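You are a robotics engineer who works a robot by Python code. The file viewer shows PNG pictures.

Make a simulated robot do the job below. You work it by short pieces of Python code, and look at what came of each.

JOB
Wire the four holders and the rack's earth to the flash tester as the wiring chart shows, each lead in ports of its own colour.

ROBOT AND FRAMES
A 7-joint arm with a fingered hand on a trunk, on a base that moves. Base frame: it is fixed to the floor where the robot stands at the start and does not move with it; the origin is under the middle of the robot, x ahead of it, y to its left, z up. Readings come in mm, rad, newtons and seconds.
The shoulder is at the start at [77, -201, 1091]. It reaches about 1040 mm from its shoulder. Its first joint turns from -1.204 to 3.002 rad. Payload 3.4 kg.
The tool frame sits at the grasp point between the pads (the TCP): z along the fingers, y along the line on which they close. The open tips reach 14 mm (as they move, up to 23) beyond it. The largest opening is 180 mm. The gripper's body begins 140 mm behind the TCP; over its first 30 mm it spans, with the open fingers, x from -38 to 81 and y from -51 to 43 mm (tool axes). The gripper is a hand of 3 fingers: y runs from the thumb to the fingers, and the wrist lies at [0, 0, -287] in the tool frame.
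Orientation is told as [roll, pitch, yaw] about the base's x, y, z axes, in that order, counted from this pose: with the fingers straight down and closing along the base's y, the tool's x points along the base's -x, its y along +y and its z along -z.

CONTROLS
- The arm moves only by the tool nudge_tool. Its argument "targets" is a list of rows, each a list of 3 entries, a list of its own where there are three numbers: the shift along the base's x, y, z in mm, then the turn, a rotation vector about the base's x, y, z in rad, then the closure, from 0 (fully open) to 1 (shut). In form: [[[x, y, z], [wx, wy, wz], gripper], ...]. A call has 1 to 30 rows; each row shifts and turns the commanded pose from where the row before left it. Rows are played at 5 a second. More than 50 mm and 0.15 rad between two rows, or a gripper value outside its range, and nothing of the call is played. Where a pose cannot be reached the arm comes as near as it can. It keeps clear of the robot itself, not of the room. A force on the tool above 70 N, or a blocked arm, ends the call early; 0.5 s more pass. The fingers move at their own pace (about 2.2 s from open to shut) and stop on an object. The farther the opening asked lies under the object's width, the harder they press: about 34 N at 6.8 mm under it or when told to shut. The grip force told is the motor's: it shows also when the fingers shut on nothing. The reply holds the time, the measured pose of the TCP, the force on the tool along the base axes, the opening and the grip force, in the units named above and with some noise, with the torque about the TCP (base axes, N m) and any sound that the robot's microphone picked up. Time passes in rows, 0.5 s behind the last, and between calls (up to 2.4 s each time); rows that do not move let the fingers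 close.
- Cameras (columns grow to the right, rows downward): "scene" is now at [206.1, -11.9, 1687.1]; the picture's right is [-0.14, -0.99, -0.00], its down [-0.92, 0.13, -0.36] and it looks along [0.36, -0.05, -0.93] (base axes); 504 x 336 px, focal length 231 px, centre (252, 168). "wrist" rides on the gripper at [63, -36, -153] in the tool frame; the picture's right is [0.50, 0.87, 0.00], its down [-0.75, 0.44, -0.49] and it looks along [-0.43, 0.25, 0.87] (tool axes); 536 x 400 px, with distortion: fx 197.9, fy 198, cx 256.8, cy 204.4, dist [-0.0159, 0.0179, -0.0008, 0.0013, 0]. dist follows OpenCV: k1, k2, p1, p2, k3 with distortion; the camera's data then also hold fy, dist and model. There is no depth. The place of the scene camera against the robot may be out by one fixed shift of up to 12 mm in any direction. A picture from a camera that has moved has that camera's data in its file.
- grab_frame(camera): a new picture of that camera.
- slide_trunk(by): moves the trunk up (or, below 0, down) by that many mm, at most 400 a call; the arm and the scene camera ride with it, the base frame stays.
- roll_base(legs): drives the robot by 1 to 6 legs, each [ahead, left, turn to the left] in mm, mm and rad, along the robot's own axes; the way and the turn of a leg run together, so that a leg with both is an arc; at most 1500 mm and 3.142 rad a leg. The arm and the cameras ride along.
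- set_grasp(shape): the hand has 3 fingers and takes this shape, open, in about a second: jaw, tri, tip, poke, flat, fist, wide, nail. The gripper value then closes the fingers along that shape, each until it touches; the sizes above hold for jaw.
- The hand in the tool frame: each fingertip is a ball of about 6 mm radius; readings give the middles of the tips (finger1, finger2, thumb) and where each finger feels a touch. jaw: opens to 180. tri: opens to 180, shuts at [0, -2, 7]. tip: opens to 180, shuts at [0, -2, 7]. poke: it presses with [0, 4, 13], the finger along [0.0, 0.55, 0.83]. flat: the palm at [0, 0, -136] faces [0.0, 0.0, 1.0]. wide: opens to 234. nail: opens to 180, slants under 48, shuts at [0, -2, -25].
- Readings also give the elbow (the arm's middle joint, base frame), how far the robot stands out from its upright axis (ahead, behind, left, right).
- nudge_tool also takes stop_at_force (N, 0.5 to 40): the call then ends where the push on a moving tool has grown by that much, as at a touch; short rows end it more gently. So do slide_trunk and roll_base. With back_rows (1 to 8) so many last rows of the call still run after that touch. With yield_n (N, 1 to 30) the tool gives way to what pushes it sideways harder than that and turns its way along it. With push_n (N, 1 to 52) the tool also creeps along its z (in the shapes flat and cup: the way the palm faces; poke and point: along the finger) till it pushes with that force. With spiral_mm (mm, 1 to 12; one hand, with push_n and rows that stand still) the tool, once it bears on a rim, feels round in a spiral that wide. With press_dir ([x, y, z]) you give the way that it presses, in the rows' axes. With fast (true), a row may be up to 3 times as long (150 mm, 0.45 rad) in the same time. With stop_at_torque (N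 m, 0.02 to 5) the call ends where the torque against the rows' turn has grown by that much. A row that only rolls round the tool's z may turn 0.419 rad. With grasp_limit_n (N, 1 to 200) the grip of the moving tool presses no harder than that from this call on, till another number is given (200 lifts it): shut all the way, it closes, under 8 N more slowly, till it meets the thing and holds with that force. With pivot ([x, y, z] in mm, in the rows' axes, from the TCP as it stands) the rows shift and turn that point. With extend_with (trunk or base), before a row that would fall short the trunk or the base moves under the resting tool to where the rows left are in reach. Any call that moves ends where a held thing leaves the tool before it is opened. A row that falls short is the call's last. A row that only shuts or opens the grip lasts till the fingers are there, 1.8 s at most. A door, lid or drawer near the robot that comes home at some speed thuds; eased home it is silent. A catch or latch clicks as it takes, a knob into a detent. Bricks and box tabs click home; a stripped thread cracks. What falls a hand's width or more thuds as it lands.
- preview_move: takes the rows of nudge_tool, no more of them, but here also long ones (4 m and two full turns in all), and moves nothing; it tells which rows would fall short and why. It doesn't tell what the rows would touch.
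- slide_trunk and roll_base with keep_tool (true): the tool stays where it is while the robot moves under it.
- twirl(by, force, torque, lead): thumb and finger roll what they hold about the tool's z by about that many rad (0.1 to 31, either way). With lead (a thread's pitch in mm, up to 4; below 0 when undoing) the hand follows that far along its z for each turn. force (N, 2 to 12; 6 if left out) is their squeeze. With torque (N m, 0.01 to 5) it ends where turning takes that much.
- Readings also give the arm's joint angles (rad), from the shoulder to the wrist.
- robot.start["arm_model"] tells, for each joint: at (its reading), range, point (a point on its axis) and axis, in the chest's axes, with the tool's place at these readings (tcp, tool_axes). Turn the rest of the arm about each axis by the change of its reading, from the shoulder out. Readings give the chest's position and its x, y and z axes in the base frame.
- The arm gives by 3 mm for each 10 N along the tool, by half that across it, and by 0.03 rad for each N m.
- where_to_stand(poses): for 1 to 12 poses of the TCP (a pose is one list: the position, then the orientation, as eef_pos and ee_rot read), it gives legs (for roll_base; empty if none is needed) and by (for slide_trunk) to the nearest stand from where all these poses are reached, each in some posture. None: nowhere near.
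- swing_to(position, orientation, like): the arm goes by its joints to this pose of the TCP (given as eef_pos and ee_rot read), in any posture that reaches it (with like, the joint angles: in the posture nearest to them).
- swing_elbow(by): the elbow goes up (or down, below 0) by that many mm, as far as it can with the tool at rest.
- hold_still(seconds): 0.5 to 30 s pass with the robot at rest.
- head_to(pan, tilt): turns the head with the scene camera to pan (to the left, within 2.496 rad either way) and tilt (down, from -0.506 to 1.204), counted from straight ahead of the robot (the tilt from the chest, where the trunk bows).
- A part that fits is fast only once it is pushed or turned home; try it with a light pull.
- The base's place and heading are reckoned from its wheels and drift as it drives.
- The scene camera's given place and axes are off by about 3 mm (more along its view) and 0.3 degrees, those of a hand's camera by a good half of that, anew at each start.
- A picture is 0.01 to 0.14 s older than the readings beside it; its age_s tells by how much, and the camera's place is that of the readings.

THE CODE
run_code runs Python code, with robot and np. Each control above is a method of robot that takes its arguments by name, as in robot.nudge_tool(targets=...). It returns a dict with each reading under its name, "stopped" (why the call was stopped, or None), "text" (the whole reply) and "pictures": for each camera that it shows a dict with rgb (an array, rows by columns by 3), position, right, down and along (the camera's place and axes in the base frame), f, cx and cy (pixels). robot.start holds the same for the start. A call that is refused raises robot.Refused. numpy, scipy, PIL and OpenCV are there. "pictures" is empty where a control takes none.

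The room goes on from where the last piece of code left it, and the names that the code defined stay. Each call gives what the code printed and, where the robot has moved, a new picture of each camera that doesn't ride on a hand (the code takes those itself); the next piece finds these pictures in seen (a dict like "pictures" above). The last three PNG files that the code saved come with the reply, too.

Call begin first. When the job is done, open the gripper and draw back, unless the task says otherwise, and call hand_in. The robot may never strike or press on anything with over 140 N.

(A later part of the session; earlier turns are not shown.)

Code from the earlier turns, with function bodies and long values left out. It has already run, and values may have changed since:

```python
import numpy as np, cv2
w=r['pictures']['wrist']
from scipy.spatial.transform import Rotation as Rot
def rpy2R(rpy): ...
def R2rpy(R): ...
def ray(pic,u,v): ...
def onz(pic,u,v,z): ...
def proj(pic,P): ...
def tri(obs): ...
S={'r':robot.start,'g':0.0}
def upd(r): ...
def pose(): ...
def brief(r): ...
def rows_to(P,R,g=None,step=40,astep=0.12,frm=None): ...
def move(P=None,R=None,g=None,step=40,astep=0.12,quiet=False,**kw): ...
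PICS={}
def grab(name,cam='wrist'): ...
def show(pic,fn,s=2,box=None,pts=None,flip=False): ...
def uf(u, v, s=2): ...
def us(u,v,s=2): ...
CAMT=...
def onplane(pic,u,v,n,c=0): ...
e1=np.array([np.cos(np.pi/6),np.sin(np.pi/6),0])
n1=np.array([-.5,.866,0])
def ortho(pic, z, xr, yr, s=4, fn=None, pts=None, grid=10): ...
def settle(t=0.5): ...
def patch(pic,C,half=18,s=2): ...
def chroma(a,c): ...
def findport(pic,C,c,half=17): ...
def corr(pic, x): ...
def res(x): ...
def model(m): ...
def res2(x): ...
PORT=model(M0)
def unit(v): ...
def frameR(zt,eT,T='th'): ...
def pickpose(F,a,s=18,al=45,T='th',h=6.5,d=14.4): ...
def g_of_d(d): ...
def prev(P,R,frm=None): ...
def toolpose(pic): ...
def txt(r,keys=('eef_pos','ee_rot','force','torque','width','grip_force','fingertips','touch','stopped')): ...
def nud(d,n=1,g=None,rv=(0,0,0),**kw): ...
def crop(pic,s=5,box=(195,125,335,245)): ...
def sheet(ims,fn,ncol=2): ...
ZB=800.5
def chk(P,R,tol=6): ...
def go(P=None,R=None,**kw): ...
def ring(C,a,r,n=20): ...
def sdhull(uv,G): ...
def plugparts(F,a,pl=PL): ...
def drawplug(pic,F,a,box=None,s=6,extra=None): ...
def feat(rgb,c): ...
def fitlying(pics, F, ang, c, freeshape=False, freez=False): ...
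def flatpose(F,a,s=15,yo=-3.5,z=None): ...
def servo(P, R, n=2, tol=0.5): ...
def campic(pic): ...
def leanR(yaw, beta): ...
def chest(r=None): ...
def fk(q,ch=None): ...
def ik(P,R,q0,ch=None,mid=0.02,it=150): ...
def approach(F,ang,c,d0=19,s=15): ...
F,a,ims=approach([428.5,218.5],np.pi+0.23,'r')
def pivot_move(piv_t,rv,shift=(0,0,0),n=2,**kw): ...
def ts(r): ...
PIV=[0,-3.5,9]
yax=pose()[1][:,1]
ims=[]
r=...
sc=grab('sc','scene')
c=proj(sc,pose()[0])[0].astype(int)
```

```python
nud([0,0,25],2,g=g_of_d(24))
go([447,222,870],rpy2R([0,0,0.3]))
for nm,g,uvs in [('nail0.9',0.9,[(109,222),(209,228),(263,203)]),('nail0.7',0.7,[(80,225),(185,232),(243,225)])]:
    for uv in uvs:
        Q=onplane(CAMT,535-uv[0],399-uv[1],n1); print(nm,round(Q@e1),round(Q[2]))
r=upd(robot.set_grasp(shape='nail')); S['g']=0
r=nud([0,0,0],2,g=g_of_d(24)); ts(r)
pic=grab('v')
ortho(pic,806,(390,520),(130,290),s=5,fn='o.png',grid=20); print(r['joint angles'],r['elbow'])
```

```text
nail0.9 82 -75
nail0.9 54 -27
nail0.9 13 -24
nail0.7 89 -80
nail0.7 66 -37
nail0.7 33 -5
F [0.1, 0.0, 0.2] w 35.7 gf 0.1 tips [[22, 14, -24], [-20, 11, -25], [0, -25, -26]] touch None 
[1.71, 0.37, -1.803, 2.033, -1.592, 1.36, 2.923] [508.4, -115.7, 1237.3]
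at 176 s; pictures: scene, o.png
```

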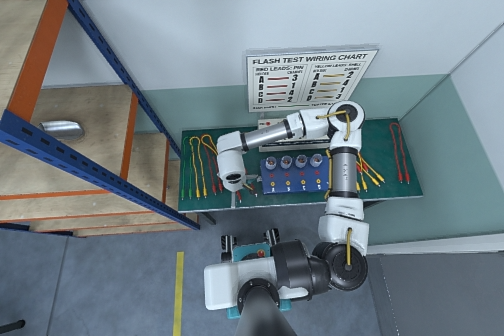

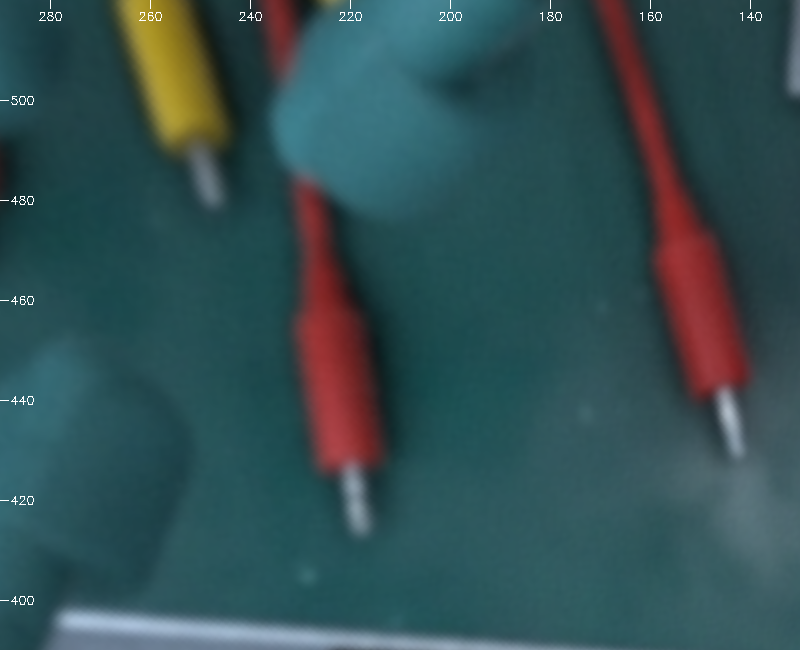

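```python
F,a,x,e=fitlying([pic],[427,220],np.pi+0.13,'r'); print(x,e)
P,R=flatpose(F,a,z=ZB-18)
go(P+[0,0,25],R,g=g_of_d(20),step=20)
pic=servo(P+[0,0,8],R); print(toolpose(pic)[0]-P); ims=[crop(pic,4)]
r=nud([0,0,-14],16,stop_at_force=3); txt(r)
pic=grab('q'); print(toolpose(pic)[0]-P); ims.append(crop(pic,4))
r=nud([0,0,0],3,g=1.0,grasp_limit_n=5,push_n=3); ts(r); print(r['eef_pos']); ims.append(crop(grab('q'),4))
r=nud([0,0,12],3); ts(r); ims.append(crop(grab('q'),4))
r=settle(3); ts(r); ims.append(crop(grab('q'),4))
r=settle(5); ts(r); ims.append(crop(grab('q'),4))
sheet(ims,'w.png',3)
```

```text
[426.902 219.752   3.291 807.      6.201  30.     14.   ] 0.36300237609393876
[-1.638 -0.201  7.757]
eef_pos [437.3, 225.7, 782.1] | ee_rot [-0.005, 0.008, 0.152] | force [0.5, 0.1, 1.4] | torque [-0.02, -0.03, 0.05] | width 27.8 | grip_force 0.1 | fingertips [[16.5, 9.5, -24.8], [-17.7, 10.0, -24.6], [-0.1, -20.5, -25.1]] | touch [None, None, [-1.9, -19.8, -17.2]] | stopped stopped in row 11: the force on the tool changed by as much as was asked; the commanded pose now lies on the row's line, as far along as the tool got
[-2.418  1.134  0.36 ]
F [0.7, -1.1, 3.2] w 15.5 gf 5.2 tips [[10, 7, -25], [-10, 7, -26], [-1, -14, -26]] touch [[9.3, 1.2, -26.1], [-9.2, 2.1, -24.4], [0.1, -9.9, -24.1]] 
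[436.7, 225.7, 782.0]
F [-0.2, 0.1, 0.0] w 15.2 gf 4.6 tips [[8, 6, -26], [-9, 7, -26], [-1, -14, -26]] touch [[9.1, 2.0, -24.7], [-8.7, 2.0, -25.1], [0.1, -9.8, -24.8]] 
F [-0.7, -0.1, 0.7] w 15.2 gf 5.5 tips [[8, 6, -26], [-9, 7, -26], [-1, -14, -26]] touch [[9.3, 2.2, -25.7], [-8.9, 2.3, -25.2], [-0.1, -10.7, -25.2]] 
F [-0.1, 0.2, -0.5] w 15.2 gf 5.2 tips [[8, 6, -26], [-9, 7, -26], [-1, -14, -26]] touch [[8.9, 2.6, -25.2], [-8.9, 1.6, -25.0], [0.1, -10.0, -25.0]]
at 192 s; pictures: scene, w.png
```

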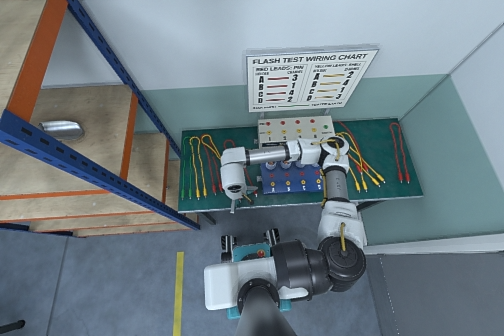

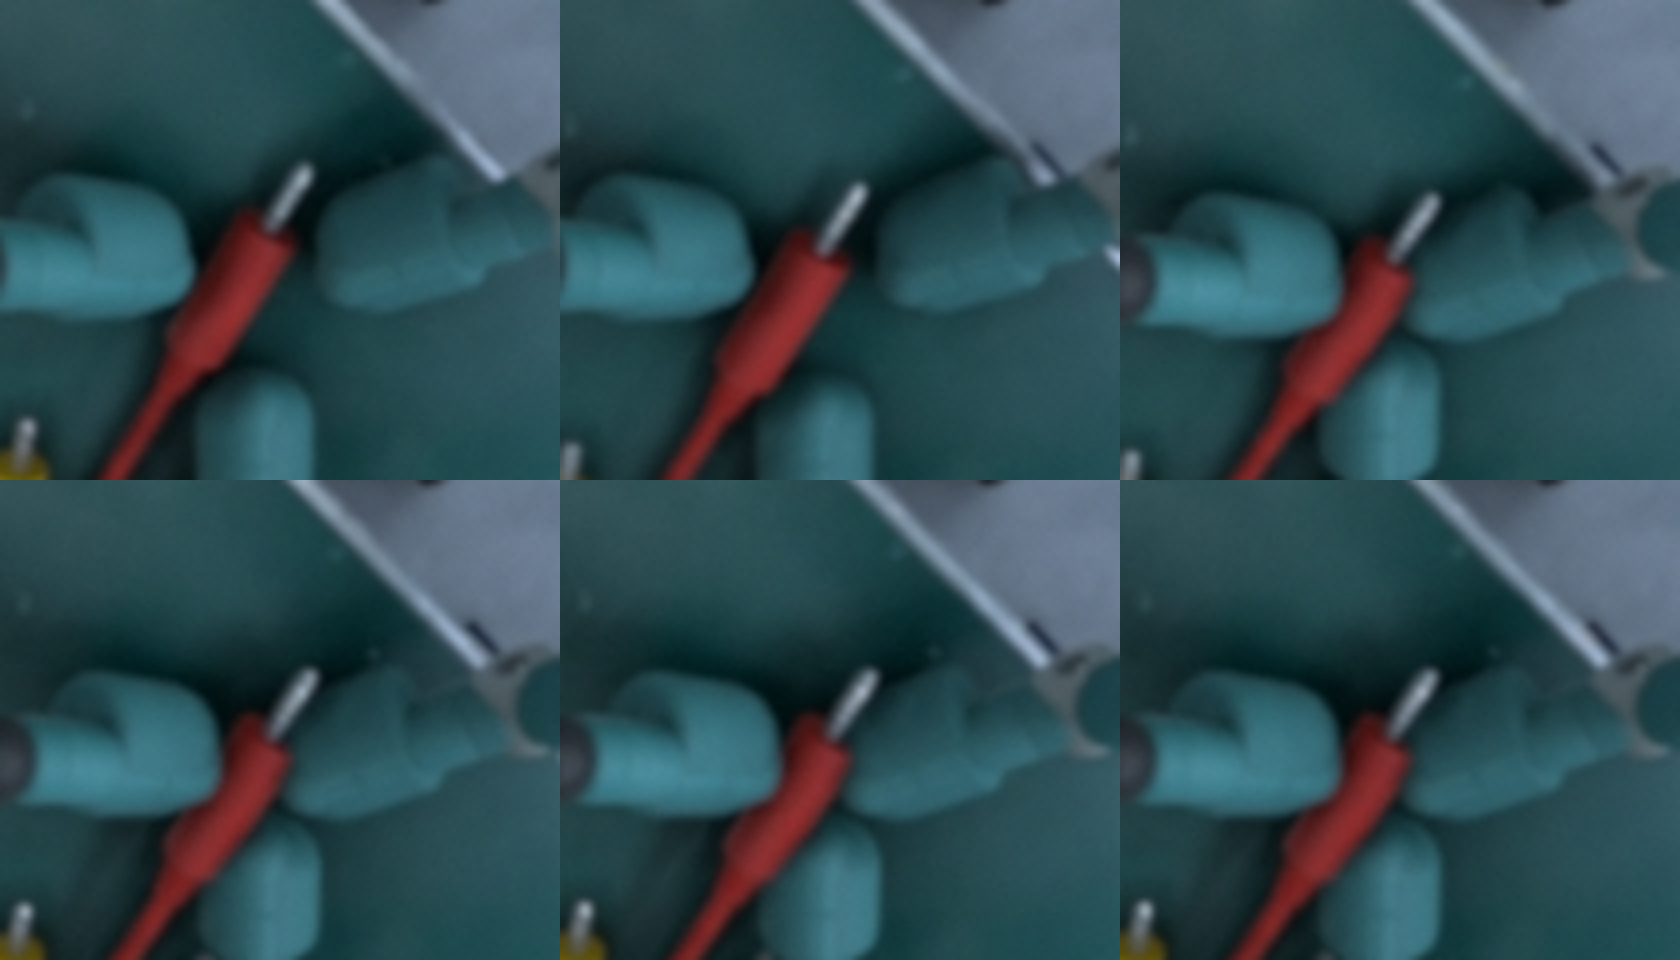

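```python
r=nud([22,-22,0],3,rv=(0,0,0.2)); ts(r)
r=nud([0,0,-15],12,stop_at_force=2.5); ts(r)
r=nud([0,0,0],2,g=g_of_d(22))
r=nud([0,0,90],3)
r=upd(robot.set_grasp(shape='tri')); S['g']=0
r=upd(robot.roll_base(legs=[[-150,0,0]],keep_tool=True)); print(r['robot x, y, heading'],r['joint angles'],r['elbow'])
r=nud([0,0,0],2,g=g_of_d(30))
pic=grab('v')
ortho(pic,806,(390,520),(130,290),s=5,fn='o.png',grid=20);
```

```text
F [-0.3, -0.3, -0.9] w 15.1 gf 5.3 tips [[8, 6, -26], [-9, 7, -26], [-1, -14, -26]] touch [[9.0, 2.7, -24.7], [-8.2, 2.0, -24.6], [0.1, -10.0, -25.3]] 
F [0.2, 0.3, 0.2] w 15.1 gf 5.1 tips [[10, 7, -26], [-9, 7, -26], [-1, -14, -26]] touch [[9.0, 2.3, -25.3], [-9.1, 1.8, -24.9], [0.1, -10.7, -25.1]] stopped in row 12: the force on the tool changed by as much as was asked; the commanded pose now lies on the row's line, as far along as the tool got
[-49.0, 198.3, -0.004] [1.428, 0.417, -1.433, 1.597, -1.749, 1.639, 2.377] [347.0, -131.2, 1145.1]
at 206 s; pictures: scene, o.png
```

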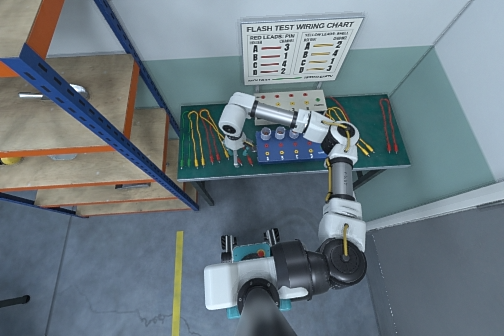

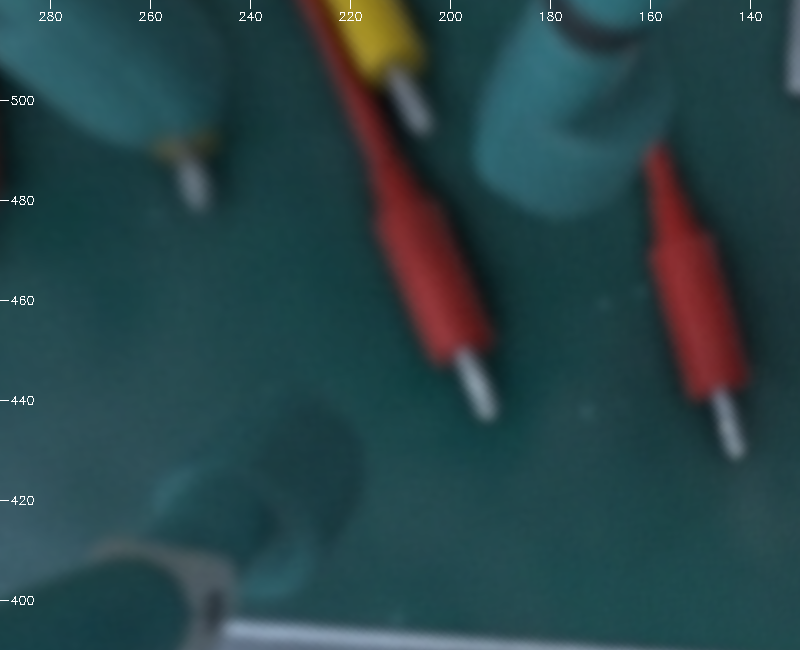

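```python
F,a,ims=approach([450,198],np.pi+0.4,'r')
r=nud([0,0,0],3,g=1.0,grasp_limit_n=3,push_n=4); ts(r); print(r['eef_pos'])
ims=[crop(grab('q'),4)]
r=nud([0,0,12],3); ts(r); ims.append(crop(grab('q'),4))
for t in (2,3,4):
    r=settle(t); ts(r); ims.append(crop(grab('q'),4))
sheet(ims,'w.png',3); print(r['joint angles'],r['elbow'])
```

```text
far fit [449.804 197.498   3.53 ] 0.38
near fit [449.294 196.866   3.537] 0.42
err [ 0.409 -0.394  5.845]
eef_pos [460.0, 205.7, 815.1] | ee_rot [0.0, 0.003, 0.393] | force [-0.4, -0.5, -0.2] | torque [0.02, 0.04, 0.03] | width 25.7 | grip_force 0.0 | fingertips [[17.4, 10.0, 7.1], [-16.8, 10.3, 6.8], [0.5, -18.6, 7.0]] | touch [[15.9, 10.0, 14.4], None, None] | stopped stopped in row 11: the force on the tool changed by as much as was asked; the commanded pose now lies on the row's line, as far along as the tool got
err [-0.717  0.259 -1.635]
F [1.1, 0.2, 4.7] w 15.2 gf 2.5 tips [[9, 6, 7], [-10, 6, 7], [0, -15, 6]] touch [[9.0, 2.8, 8.4], [-8.5, 1.4, 7.6], [0.5, -12.4, 10.2]] 
[462.0, 206.5, 814.0]
F [0.9, 0.0, -0.4] w 15.2 gf 3.1 tips [[9, 6, 7], [-10, 6, 7], [0, -15, 6]] touch [[9.0, 0.1, 6.3], [-8.8, 0.6, 7.2], [0.3, -11.2, 8.7]] 
F [-0.6, -0.5, -0.7] w 15.2 gf 3.6 tips [[9, 6, 7], [-10, 6, 7], [0, -15, 6]] touch [[8.6, 0.6, 8.3], [-8.7, 1.0, 7.0], [-0.2, -11.4, 8.4]] 
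F [-0.4, 0.0, -0.3] w 15.2 gf 2.8 tips [[9, 6, 7], [-10, 6, 7], [0, -15, 6]] touch [[9.4, 0.4, 7.9], [-8.5, 1.1, 6.8], [0.2, -11.4, 8.4]] 
F [0.8, 0.0, 0.4] w 15.2 gf 3.1 tips [[9, 6, 7], [-10, 6, 7], [0, -15, 6]] touch [[9.3, 0.9, 7.8], [-8.9, 0.5, 7.5], [-0.8, -10.5, 7.9]] 
[1.368, 0.41, -1.466, 1.574, -1.81, 1.574, 2.323] [345.0, -129.9, 1122.3]
at 224 s; pictures: scene, w.png
```

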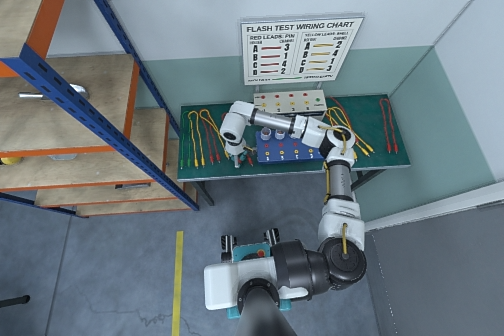

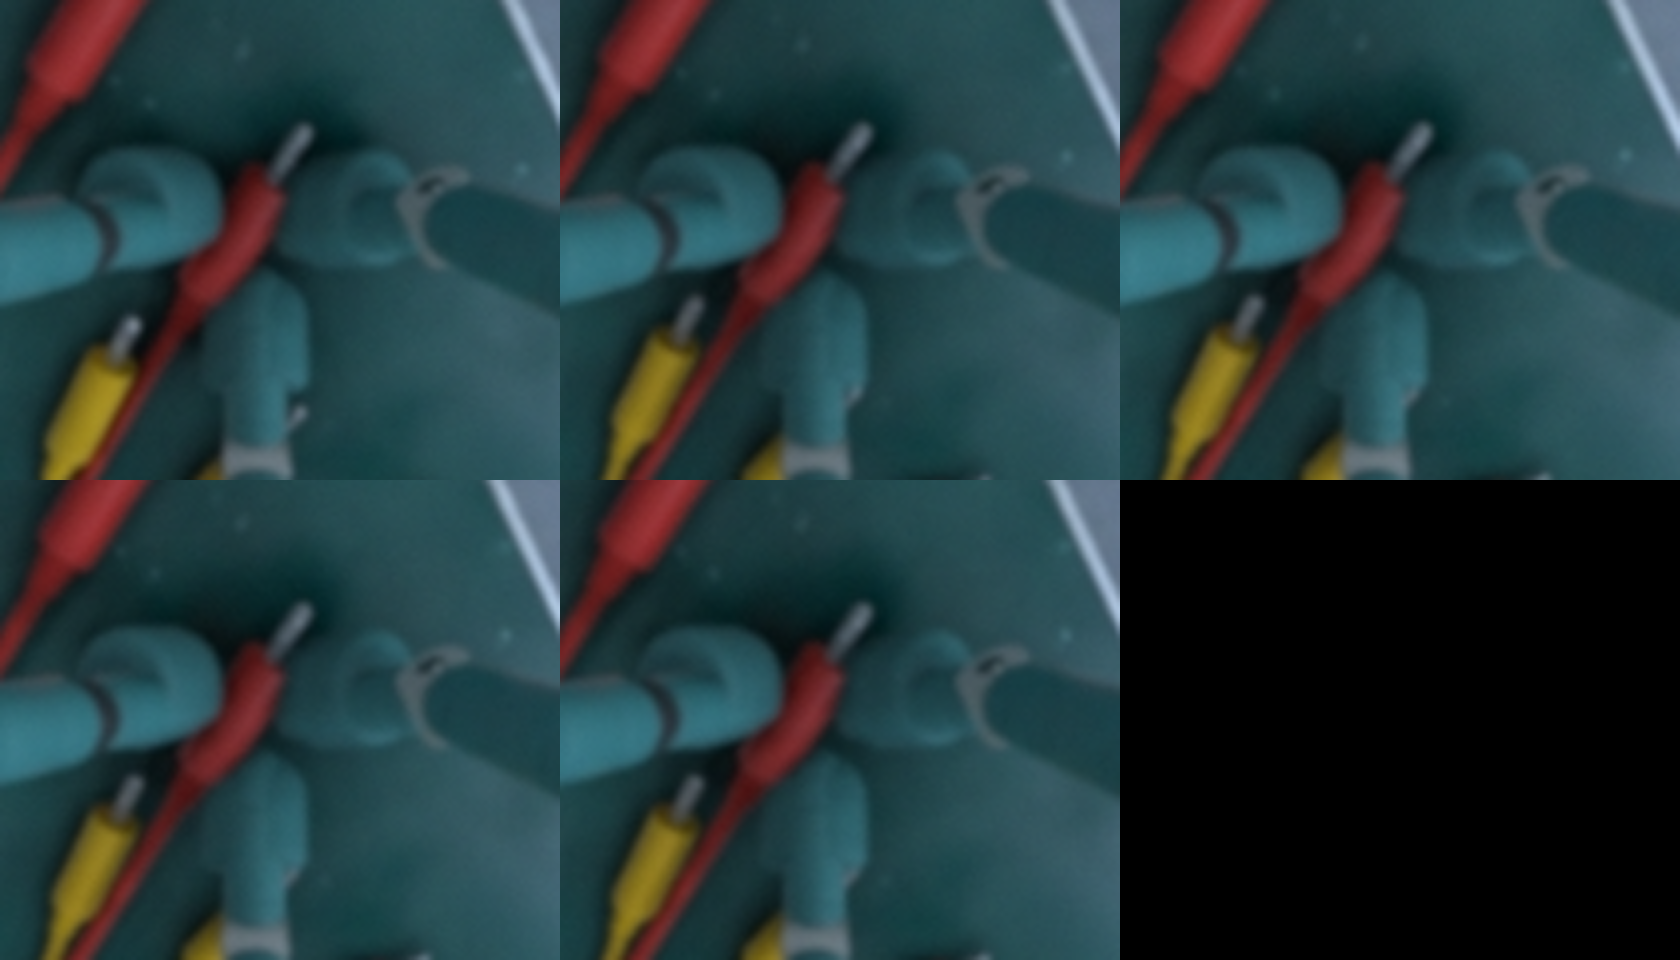

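```python
print(onplane(CAMT,270.9,156.6,[0,0,1],7.5),onplane(CAMT,263.6,169.2,[0,0,1],7.5),onplane(CAMT,244,198.5,[0,0,1],7.5))
PIV=np.array([0,-5.3,7.5])
nud([0,0,10],2)
ims=[]
for k in range(4):
    yax=pose()[1][:,1]
    r=pivot_move(PIV,-yax*np.radians(15),[0,0,4],n=3); ts(r); print('   ',r['joint angles'],r['elbow'],r['ee_rot'])
    pic=grab('q'); p_,R_=toolpose(pic); print('   pivot',p_+R_@PIV); ims.append(crop(pic,4))
    if r['stopped'] or r['width']<6 or r['elbow'][2]<980: break
sheet(ims,'w.png',4); show(pic,'w2.png',s=2,flip=True)
```

```text
[28.931 -2.918  7.5  ] [16.695 -2.545  7.5  ] [-16.287  -3.674   7.5  ]
F [0.2, 0.1, -0.7] w 15.2 gf 3.2 tips [[9, 6, 7], [-10, 6, 7], [0, -15, 6]] touch [[8.4, 1.0, 7.9], [-9.0, 1.1, 6.8], [0.1, -10.9, 8.4]] 
    [1.363, 0.527, -1.457, 1.85, -2.002, 1.457, 2.485] [322.9, -172.9, 1122.9] [-0.001, -0.257, 0.393]
   pivot [464.72  200.922 832.893]
F [-1.2, -0.7, 0.0] w 15.2 gf 3.1 tips [[9, 6, 7], [-10, 6, 7], [0, -15, 6]] touch [[9.3, 0.9, 6.8], [-9.2, 0.7, 6.6], [-0.3, -11.5, 8.1]] 
    [1.311, 0.628, -1.473, 2.091, -2.297, 1.365, 2.655] [303.8, -205.6, 1113.9] [0.003, -0.522, 0.391]
   pivot [462.779 200.587 834.771]
F [0.1, -0.2, 0.6] w 15.2 gf 2.7 tips [[9, 6, 7], [-10, 6, 7], [0, -15, 6]] touch [[9.4, 1.5, 6.6], [-9.5, 1.0, 7.0], [0.0, -12.3, 8.2]] 
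    [1.204, 0.696, -1.497, 2.274, -2.677, 1.33, 2.796] [277.3, -228.8, 1087.9] [-0.008, -0.782, 0.397]
   pivot [464.002 201.232 838.483]
F [0.2, -0.2, 0.0] w 15.2 gf 3.2 tips [[9, 6, 7], [-10, 6, 7], [0, -15, 6]] touch [[8.7, 0.3, 6.6], [-8.7, 0.6, 7.1], [0.0, -11.4, 8.5]] 
    [1.332, 0.695, -1.712, 2.335, -2.864, 1.29, 3.014] [285.6, -229.3, 1116.0] [0.003, -0.906, 0.39]
   pivot [463.981 200.638 843.33 ]
at 230 s; pictures: scene, w2.png
```

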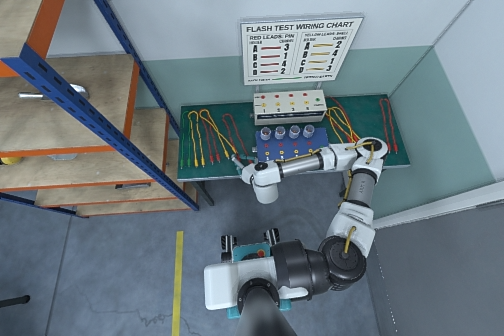

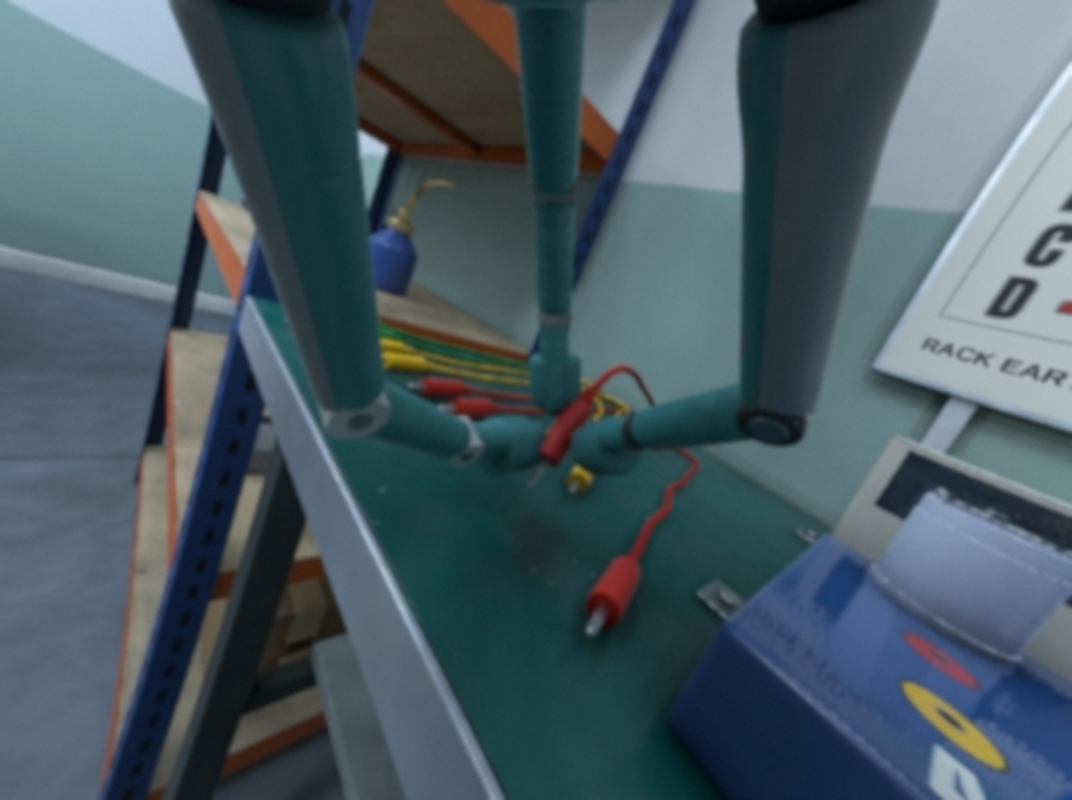

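```python
def pivot_to(piv_t,Rn,Pw=None,astep=0.1,step=20,**kw):
    P,R=pose(); rv=Rot.from_matrix(Rn@R.T).as_rotvec(); sh=np.zeros(3) if Pw is None else np.array(Pw)-(P+R@piv_t)
    n=int(max(1,np.ceil(np.linalg.norm(rv)/astep),np.ceil(np.linalg.norm(sh)/step)))
    return pivot_move(piv_t,rv,sh,n,**kw)
r=pivot_to(PIV,leanR(0.7,np.radians(52))); print(r['joint angles'],r['elbow'],r['ee_rot'])
r=pivot_to(PIV,leanR(0.7,np.radians(62))); print(r['joint angles'],r['elbow'],r['ee_rot']); ts(r)
TIP=np.array([29,-2.9,7.5])
pic=grab('q'); p_,R_=toolpose(pic); print('tip',p_+R_@TIP); ims=[crop(pic,5)]
h=(p_+R_@TIP)[2]-ZB
r=nud([0,0,-(h-4)],3)
pic=grab('q'); p_,R_=toolpose(pic); print('tip',p_+R_@TIP); ims.append(crop(pic,5))
r=nud([0,0,-6],12,stop_at_force=1.5); ts(r)
pic=grab('q'); p_,R_=toolpose(pic); print('tip',p_+R_@TIP); ims.append(crop(pic,5))
sheet([i[::-1,::-1] for i in ims],'w.png',2)
```

```text
[1.23, 0.901, -1.573, 2.265, -2.677, 0.855, 2.546] [228.8, -287.7, 1111.7] [-0.004, -0.903, 0.701]
[0.726, 0.953, -1.15, 2.278, -2.862, 0.712, 2.374] [149.0, -302.9, 1025.6] [-0.004, -1.083, 0.709]
F [-0.6, -0.4, -0.1] w 15.2 gf 3.2 tips [[9, 6, 7], [-10, 4, 7], [0, -15, 6]] touch [[8.6, 1.4, 7.5], [-9.1, 1.1, 7.1], [0.2, -10.0, 8.3]] 
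tip [451.918 193.785 816.418]
tip [452.45  194.649 805.525]
F [-0.8, 0.1, 0.7] w 15.3 gf 2.9 tips [[9, 5, 6], [-10, 4, 7], [0, -15, 6]] touch [[9.0, 1.7, 6.4], [-9.2, 0.4, 8.2], [0.1, -10.6, 8.0]] 
tip [452.715 194.342 798.887]
at 236 s; pictures: scene, w.png
```

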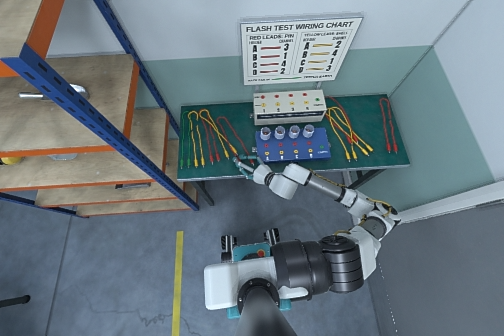

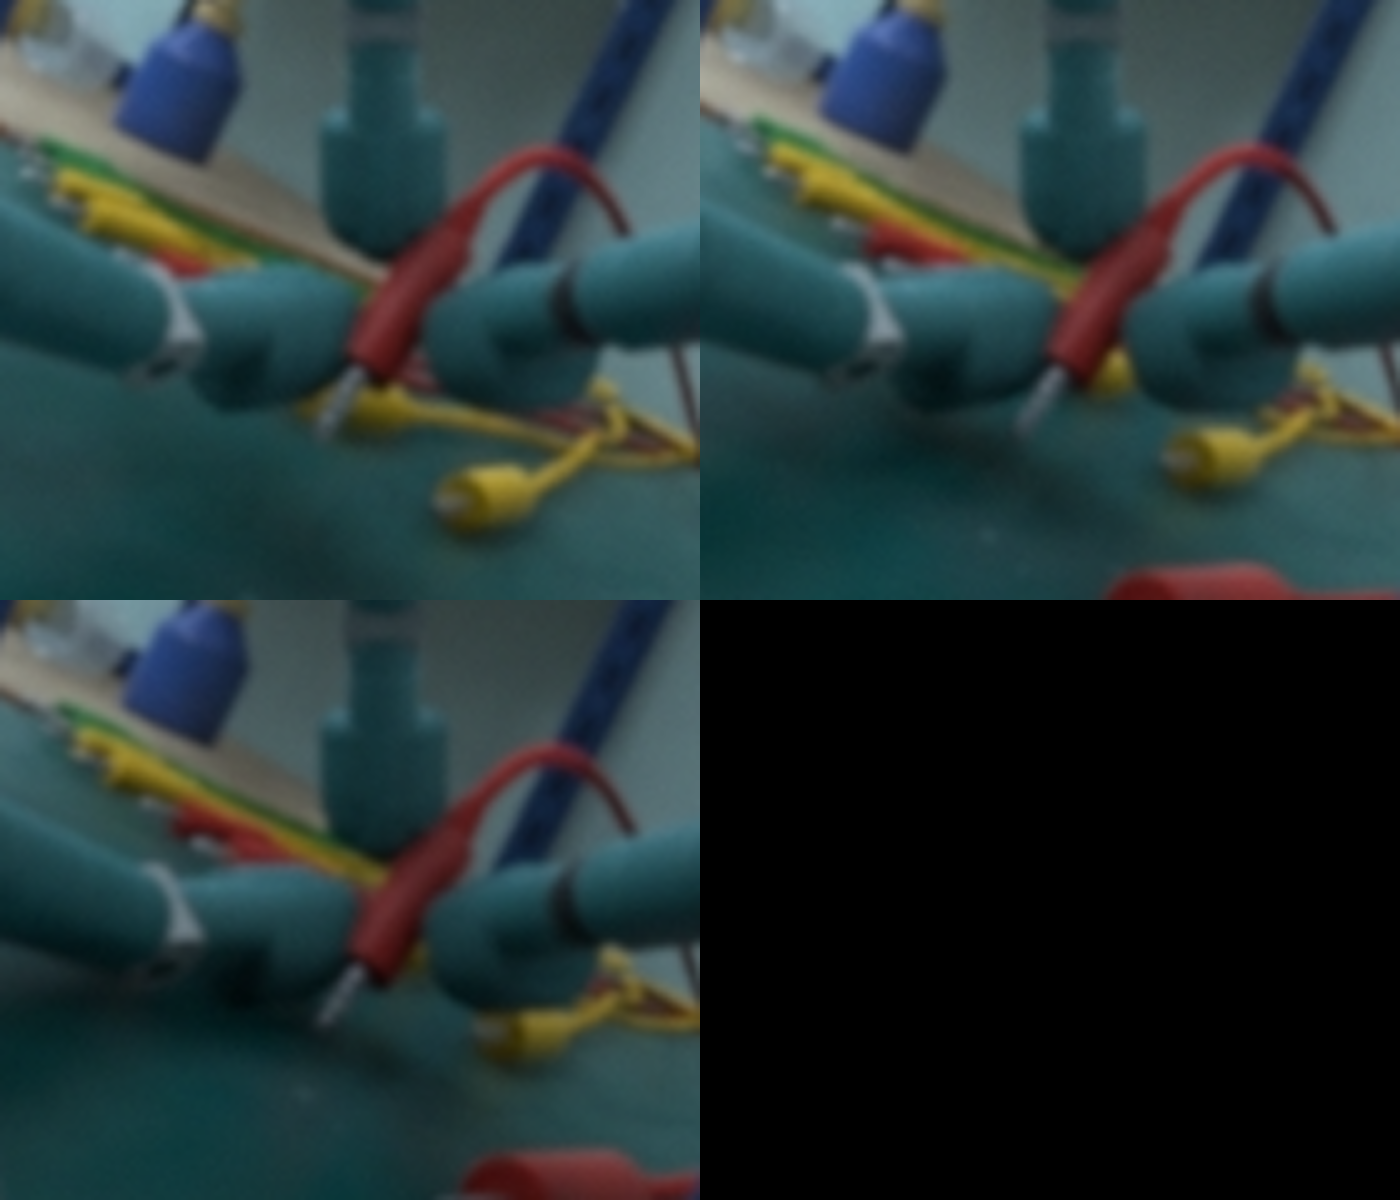

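```python
hd=np.array([np.cos(0.7),np.sin(0.7),0]); ims=[]
for k,(dx,dz) in enumerate([(4,0.3),(4,0.5),(4,0.3),(4,0)]):
    r=nud(hd*dx+[0,0,dz],2); ts(r); pic=grab(f'st{k}'); p_,R_=toolpose(pic); print('  piv',p_+R_@PIV); ims.append(crop(pic,5))
    if r['stopped'] or r['width']<6: break
sheet([i[::-1,::-1] for i in ims],'w.png',2)
```

```text
F [0.2, 0.2, -0.1] w 15.3 gf 2.8 tips [[9, 5, 6], [-10, 6, 7], [0, -15, 6]] touch [[9.4, 1.4, 6.9], [-8.5, 1.6, 8.4], [0.2, -9.5, 8.0]] 
  piv [468.375 204.239 824.098]
F [-0.3, 0.1, 1.2] w 15.2 gf 2.9 tips [[9, 5, 6], [-9, 5, 6], [0, -15, 6]] touch [[9.6, 0.5, 7.4], [-9.5, 0.2, 7.8], [0.4, -10.2, 7.8]] 
  piv [470.639 205.061 824.346]
F [0.5, 0.4, 0.3] w 15.2 gf 2.9 tips [[9, 5, 6], [-9, 5, 6], [0, -15, 6]] touch [[9.1, 0.5, 7.3], [-8.8, 1.1, 7.4], [0.2, -9.9, 7.8]] 
  piv [474.08  208.846 824.662]
F [-1.0, 0.5, 0.4] w 15.2 gf 2.7 tips [[9, 5, 6], [-9, 5, 6], [0, -15, 6]] touch [[9.2, 1.7, 6.4], [-9.1, 0.0, 8.4], [0.0, -9.3, 7.8]] 
  piv [477.73  210.647 823.215]
at 240 s; pictures: scene, w.png
```

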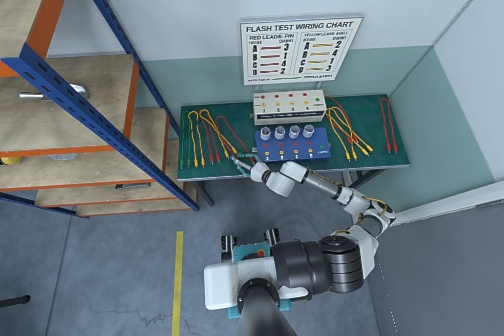

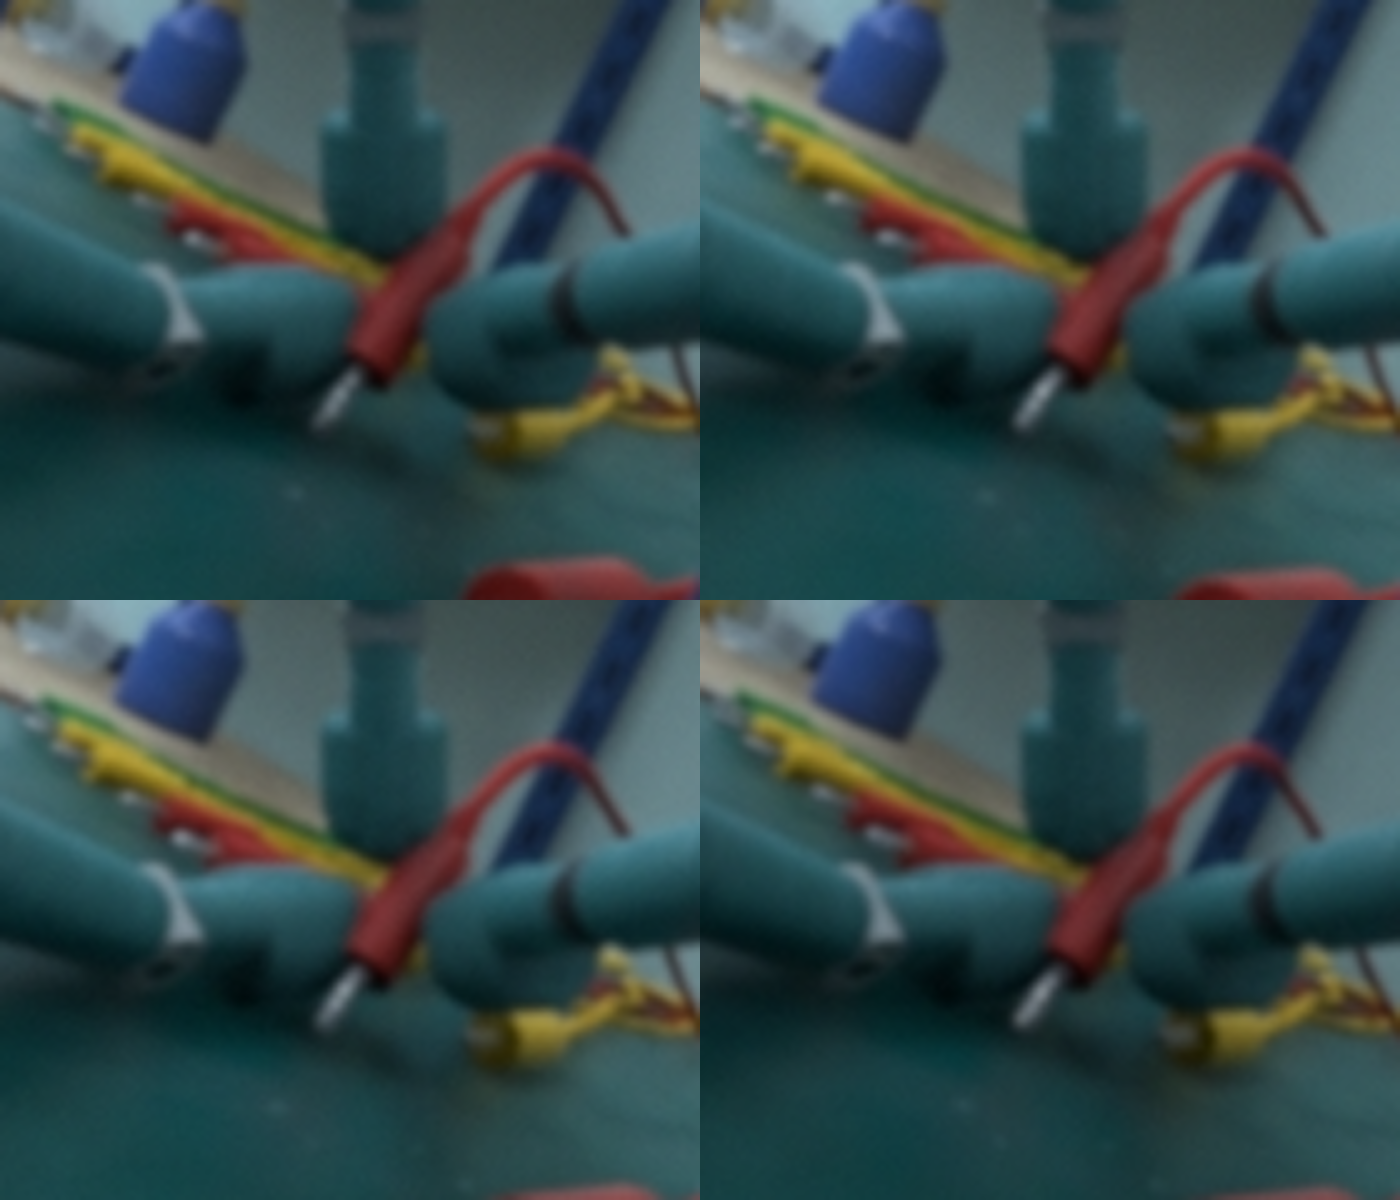

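```python
ims=[]
for k,(dx,dz) in enumerate([(-4,0.3),(-4,0.8),(-4,0.6),(-4,0.2)]):
    r=nud(hd*dx+[0,0,dz],2); ts(r); pic=grab(f'st{k}'); p_,R_=toolpose(pic); print('  piv',p_+R_@PIV); ims.append(crop(pic,5))
    if r['stopped'] or r['width']<6: break
sheet([i[::-1,::-1] for i in ims],'w.png',2)
```

```text
F [0.0, 0.9, 0.4] w 15.2 gf 3.2 tips [[9, 5, 6], [-9, 5, 6], [0, -15, 6]] touch [[8.7, 1.1, 6.1], [-8.7, 0.5, 7.4], [0.2, -10.1, 7.9]] 
  piv [474.387 208.536 825.446]
F [-0.2, 0.1, 0.4] w 15.2 gf 3.1 tips [[9, 5, 6], [-9, 5, 6], [0, -15, 6]] touch [[9.5, 1.0, 6.6], [-8.3, -0.5, 8.0], [-0.6, -9.4, 8.7]] 
  piv [471.61  206.474 824.149]
F [0.2, 0.4, 1.2] w 15.2 gf 3.6 tips [[9, 5, 6], [-9, 5, 6], [0, -15, 6]] touch [[9.4, 1.5, 7.8], [-8.9, 0.0, 7.9], [-0.3, -10.2, 7.8]] 
  piv [468.12  203.593 826.221]
F [-0.4, 0.4, 0.3] w 15.2 gf 3.1 tips [[9, 5, 6], [-9, 5, 6], [0, -15, 6]] touch [[9.1, 1.4, 5.9], [-9.6, -0.3, 7.7], [0.5, -10.6, 7.8]] 
  piv [465.528 199.192 825.797]
at 243 s; pictures: scene, w.png
```

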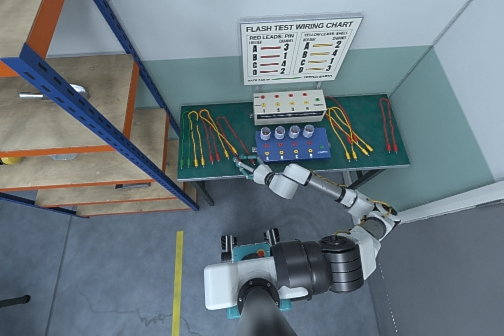

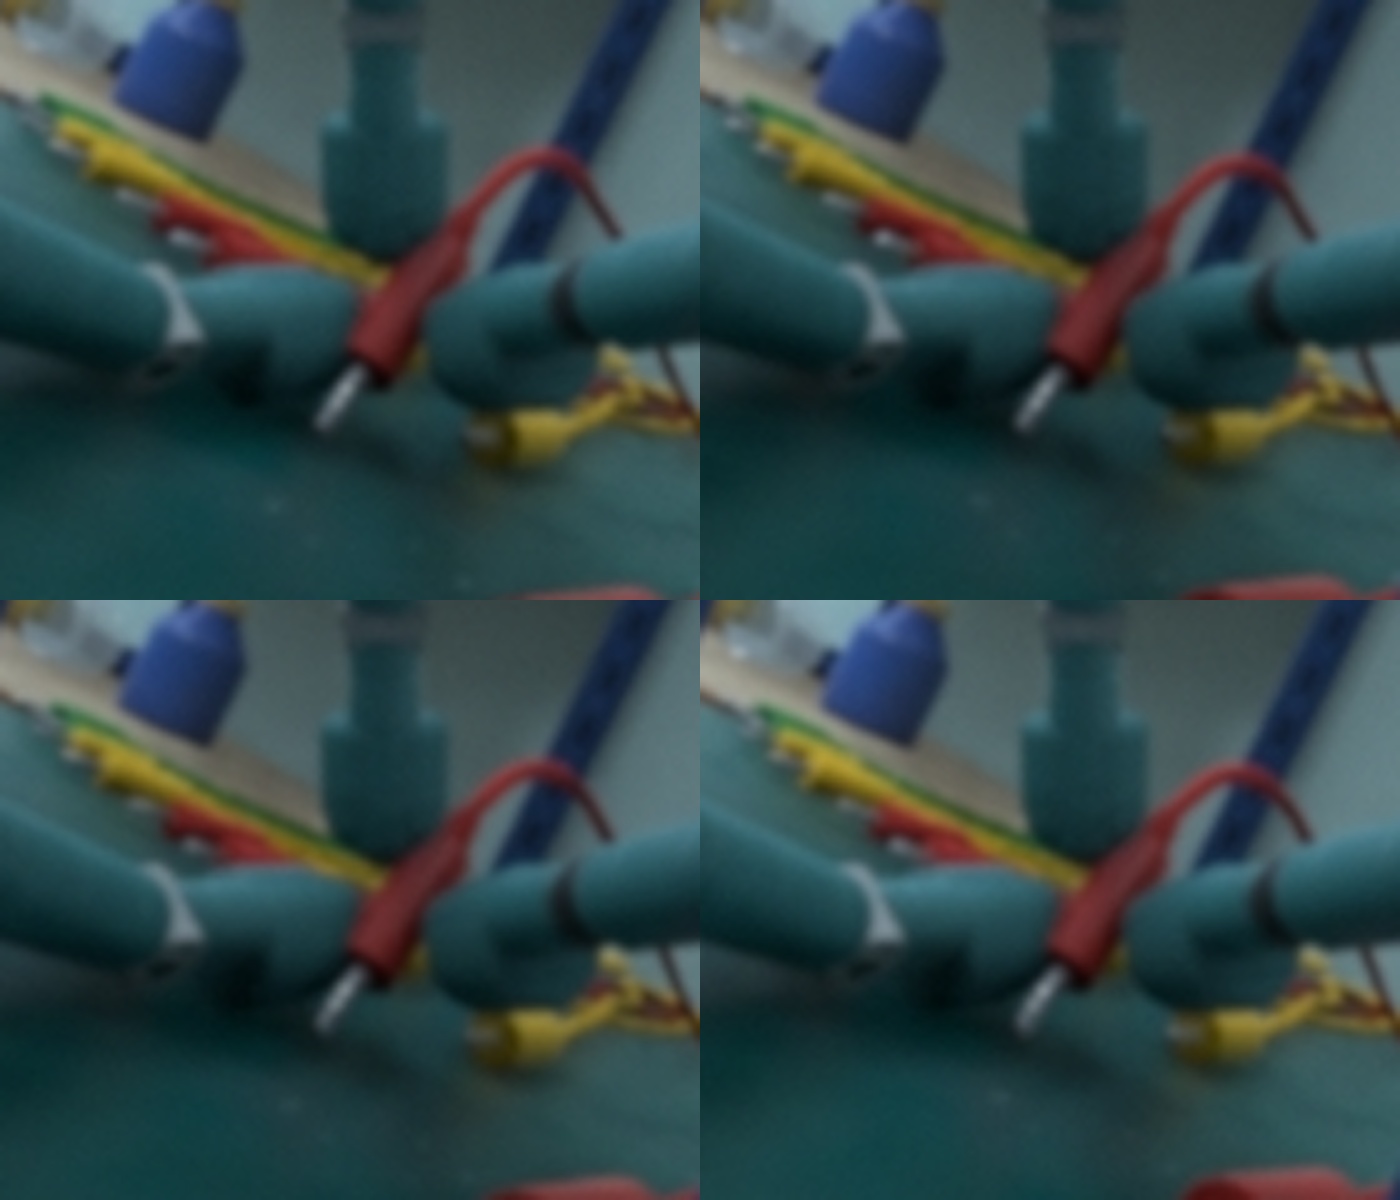

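```python
r=nud([0,0,60],3); ts(r)
def previewpath(poses):
    rows=[];cur=pose()
    for P,R in poses:
        rows.append([(np.array(P)-cur[0]).tolist(),Rot.from_matrix(R@cur[1].T).as_rotvec().tolist(),S['g']]);cur=(np.array(P,float),R)
    return robot.preview_move(targets=rows)['text'].split('fingertips')[0]
for yaw in (0,0.2,0.4):
    Rl=leanR(yaw,np.radians(60)); T=PORT['1r']+[0,0,15]
    print(yaw,previewpath([([520,190,980],leanR(0.6,np.radians(55))),([700,80,980],Rl),(T-Rl@TIP,Rl),(T-leanR(yaw,0.3)@[0,0,30],leanR(yaw,0.3))]))
    print(ik(T-Rl@TIP,Rl,S['r']['joint angles']))
```

```text
F [-0.9, -0.7, -0.3] w 15.2 gf 3.0 tips [[9, 5, 6], [-9, 5, 6], [0, -15, 6]] touch [[9.1, 0.6, 6.7], [-9.2, -0.3, 8.6], [-0.1, -9.3, 7.7]] 
0 every row is in reach

(array([ 0.997,  0.63 , -0.871,  1.678, -2.803,  1.127,  2.411]), np.float64(0.00039917220465866403), array([ 261.154, -213.626, 1036.272]))
0.2 every row is in reach

(array([ 0.889,  0.66 , -0.713,  1.636, -2.594,  0.947,  2.067]), np.float64(0.00029703705471952584), array([ 236.786, -225.851, 1015.952]))
0.4 every row is in reach

(array([ 0.99 ,  0.772, -0.882,  1.525, -2.228,  0.713,  1.798]), np.float64(0.00019225046916634579), array([ 233.421, -257.333, 1053.292]))
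at 244 s; pictures: scene
```

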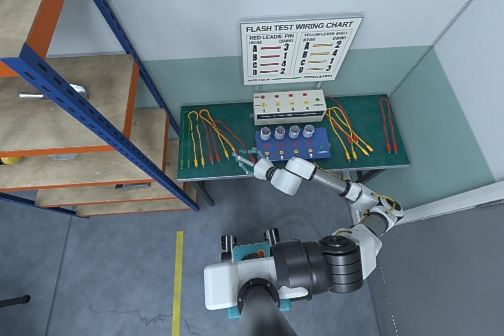

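```python
print(tri([(PICS['a1'],*uf(345,205)),(w,*us(405,586)),(PICS['b1'],*uf(897,33,3))]))
print(tri([(PICS['a1'],*uf(345,205)),(w,*us(405,586))]))
r=go([520,190,980],leanR(0.6,np.radians(55)),step=30); print(r['joint angles'],r['elbow'])
Rl=leanR(0.2,np.radians(60))
r=go([680,80,985],Rl,step=30); print(r['joint angles'],r['elbow'])
r=go(PORT['1r']+[0,0,35]-Rl@TIP,Rl,step=20); print(r['joint angles'],r['elbow']); ts(r)
pic=grab('h1'); show(pic,'w2.png',s=3,flip=True,pts=proj(pic,list(PORT.values())))
```

```text
(array([782.561, 136.461, 948.743]), [2.0, 1.6, 0.8])
(array([776.568, 133.861, 953.451]), [1.4, 1.4])
[0.789, 0.745, -0.702, 2.234, -2.388, 1.216, 2.051] [203.6, -250.8, 1007.9]
[0.85, 0.684, -0.651, 1.923, -2.641, 1.178, 2.169] [227.0, -233.3, 1014.0]
[0.885, 0.651, -0.665, 1.669, -2.588, 0.998, 2.04] [239.4, -223.7, 1017.0]
F [-0.2, 0.2, -0.6] w 1.6 gf 0.1 tips [[6, 3, 7], [-6, 3, 7], [0, -8, 7]] touch None stopped in row 4: the held thing left the tool; the commanded pose is now the measured one
at 252 s; pictures: scene, w2.png
```

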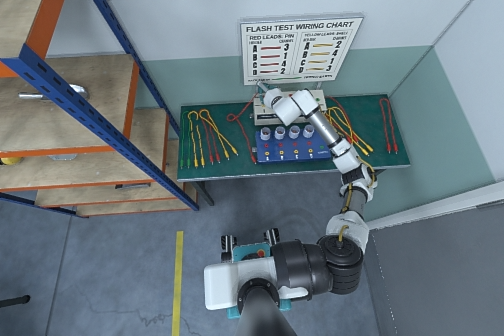

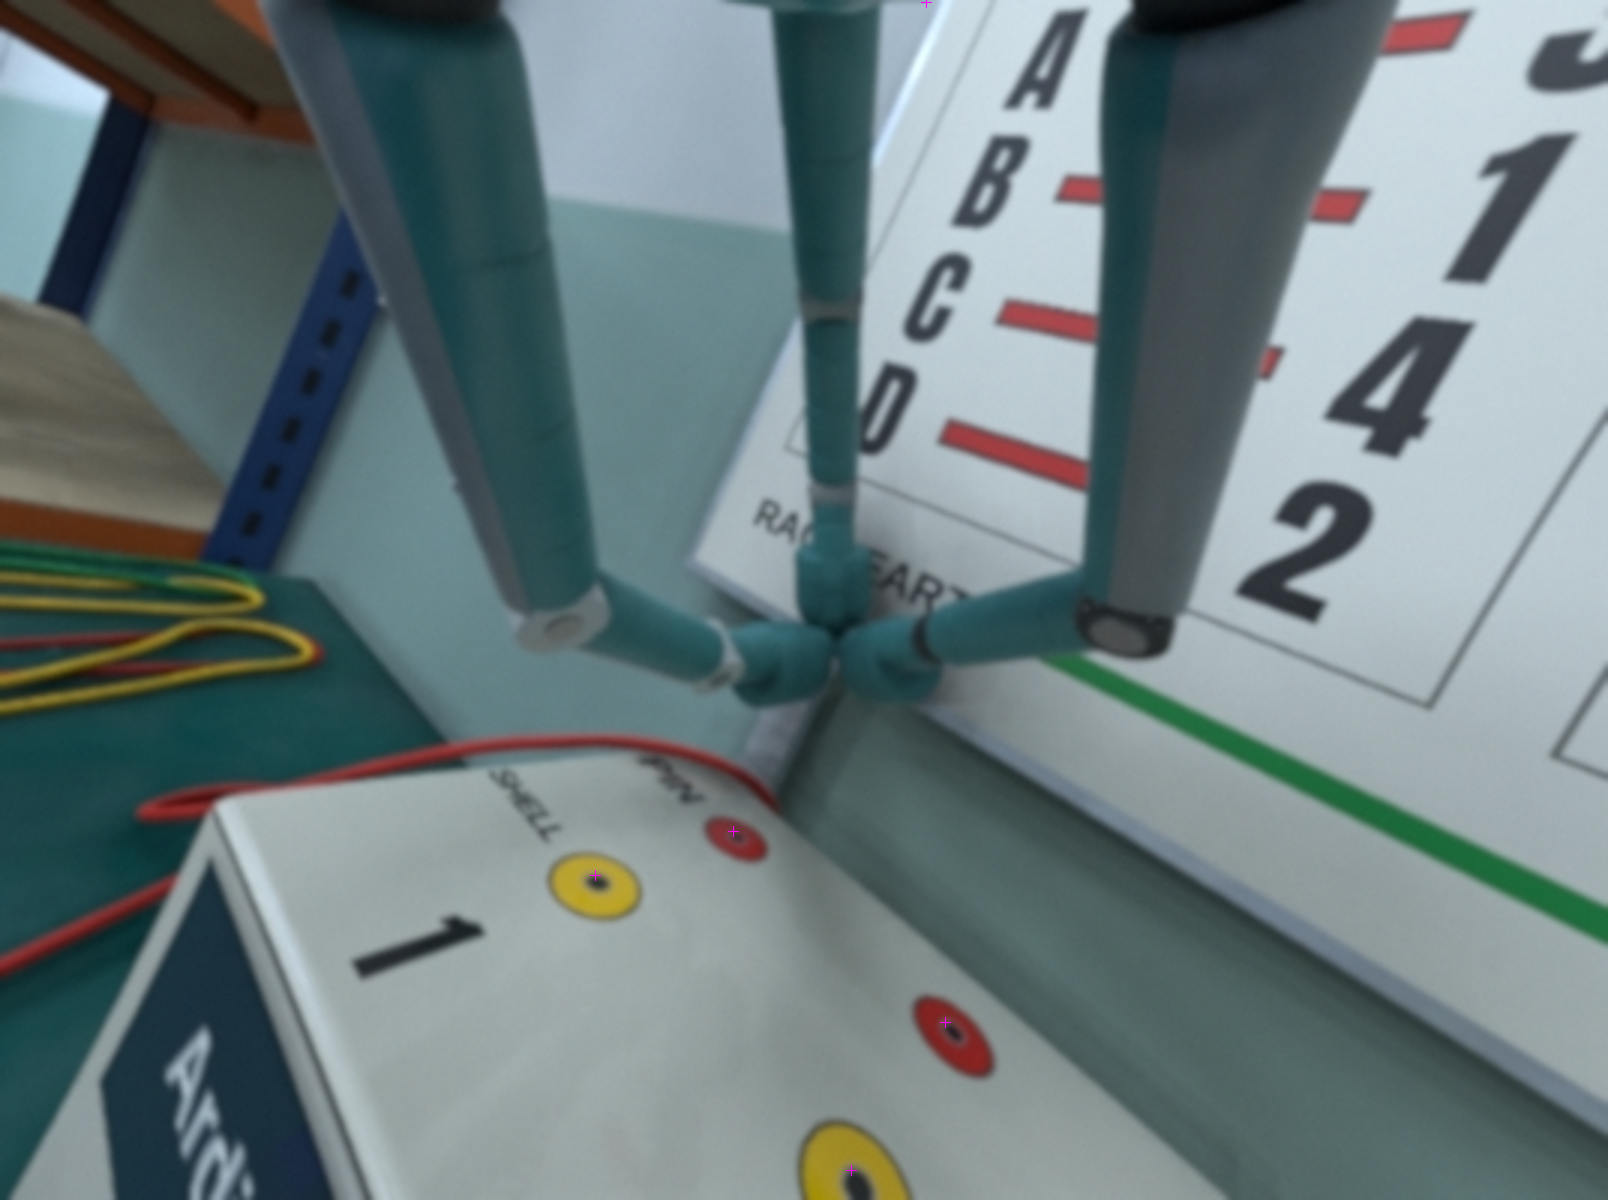

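```python
r=go([620,120,1020],g=g_of_d(40),step=30)
r=go([560,180,1000],leanR(0.5,0.0)); print(r['joint angles'],r['elbow'])
r=go([620,200,960],leanR(0.5,0.0)); 
pic=grab('v1'); show(pic,'w.png',s=2,flip=True)
r=go([640,200,960],leanR(1.5,0.0)); 
pic=grab('v2'); show(pic,'w2.png',s=2,flip=True); print(r['joint angles'],r['elbow'])
```

```text
[1.499, 0.316, -1.122, 1.258, -1.831, 1.909, 1.934] [362.5, -94.8, 1179.6]
[1.578, 0.154, -1.281, 0.829, -1.808, 1.738, 0.714] [373.2, -35.0, 1196.9]
at 260 s; pictures: scene, w.png, w2.png
```

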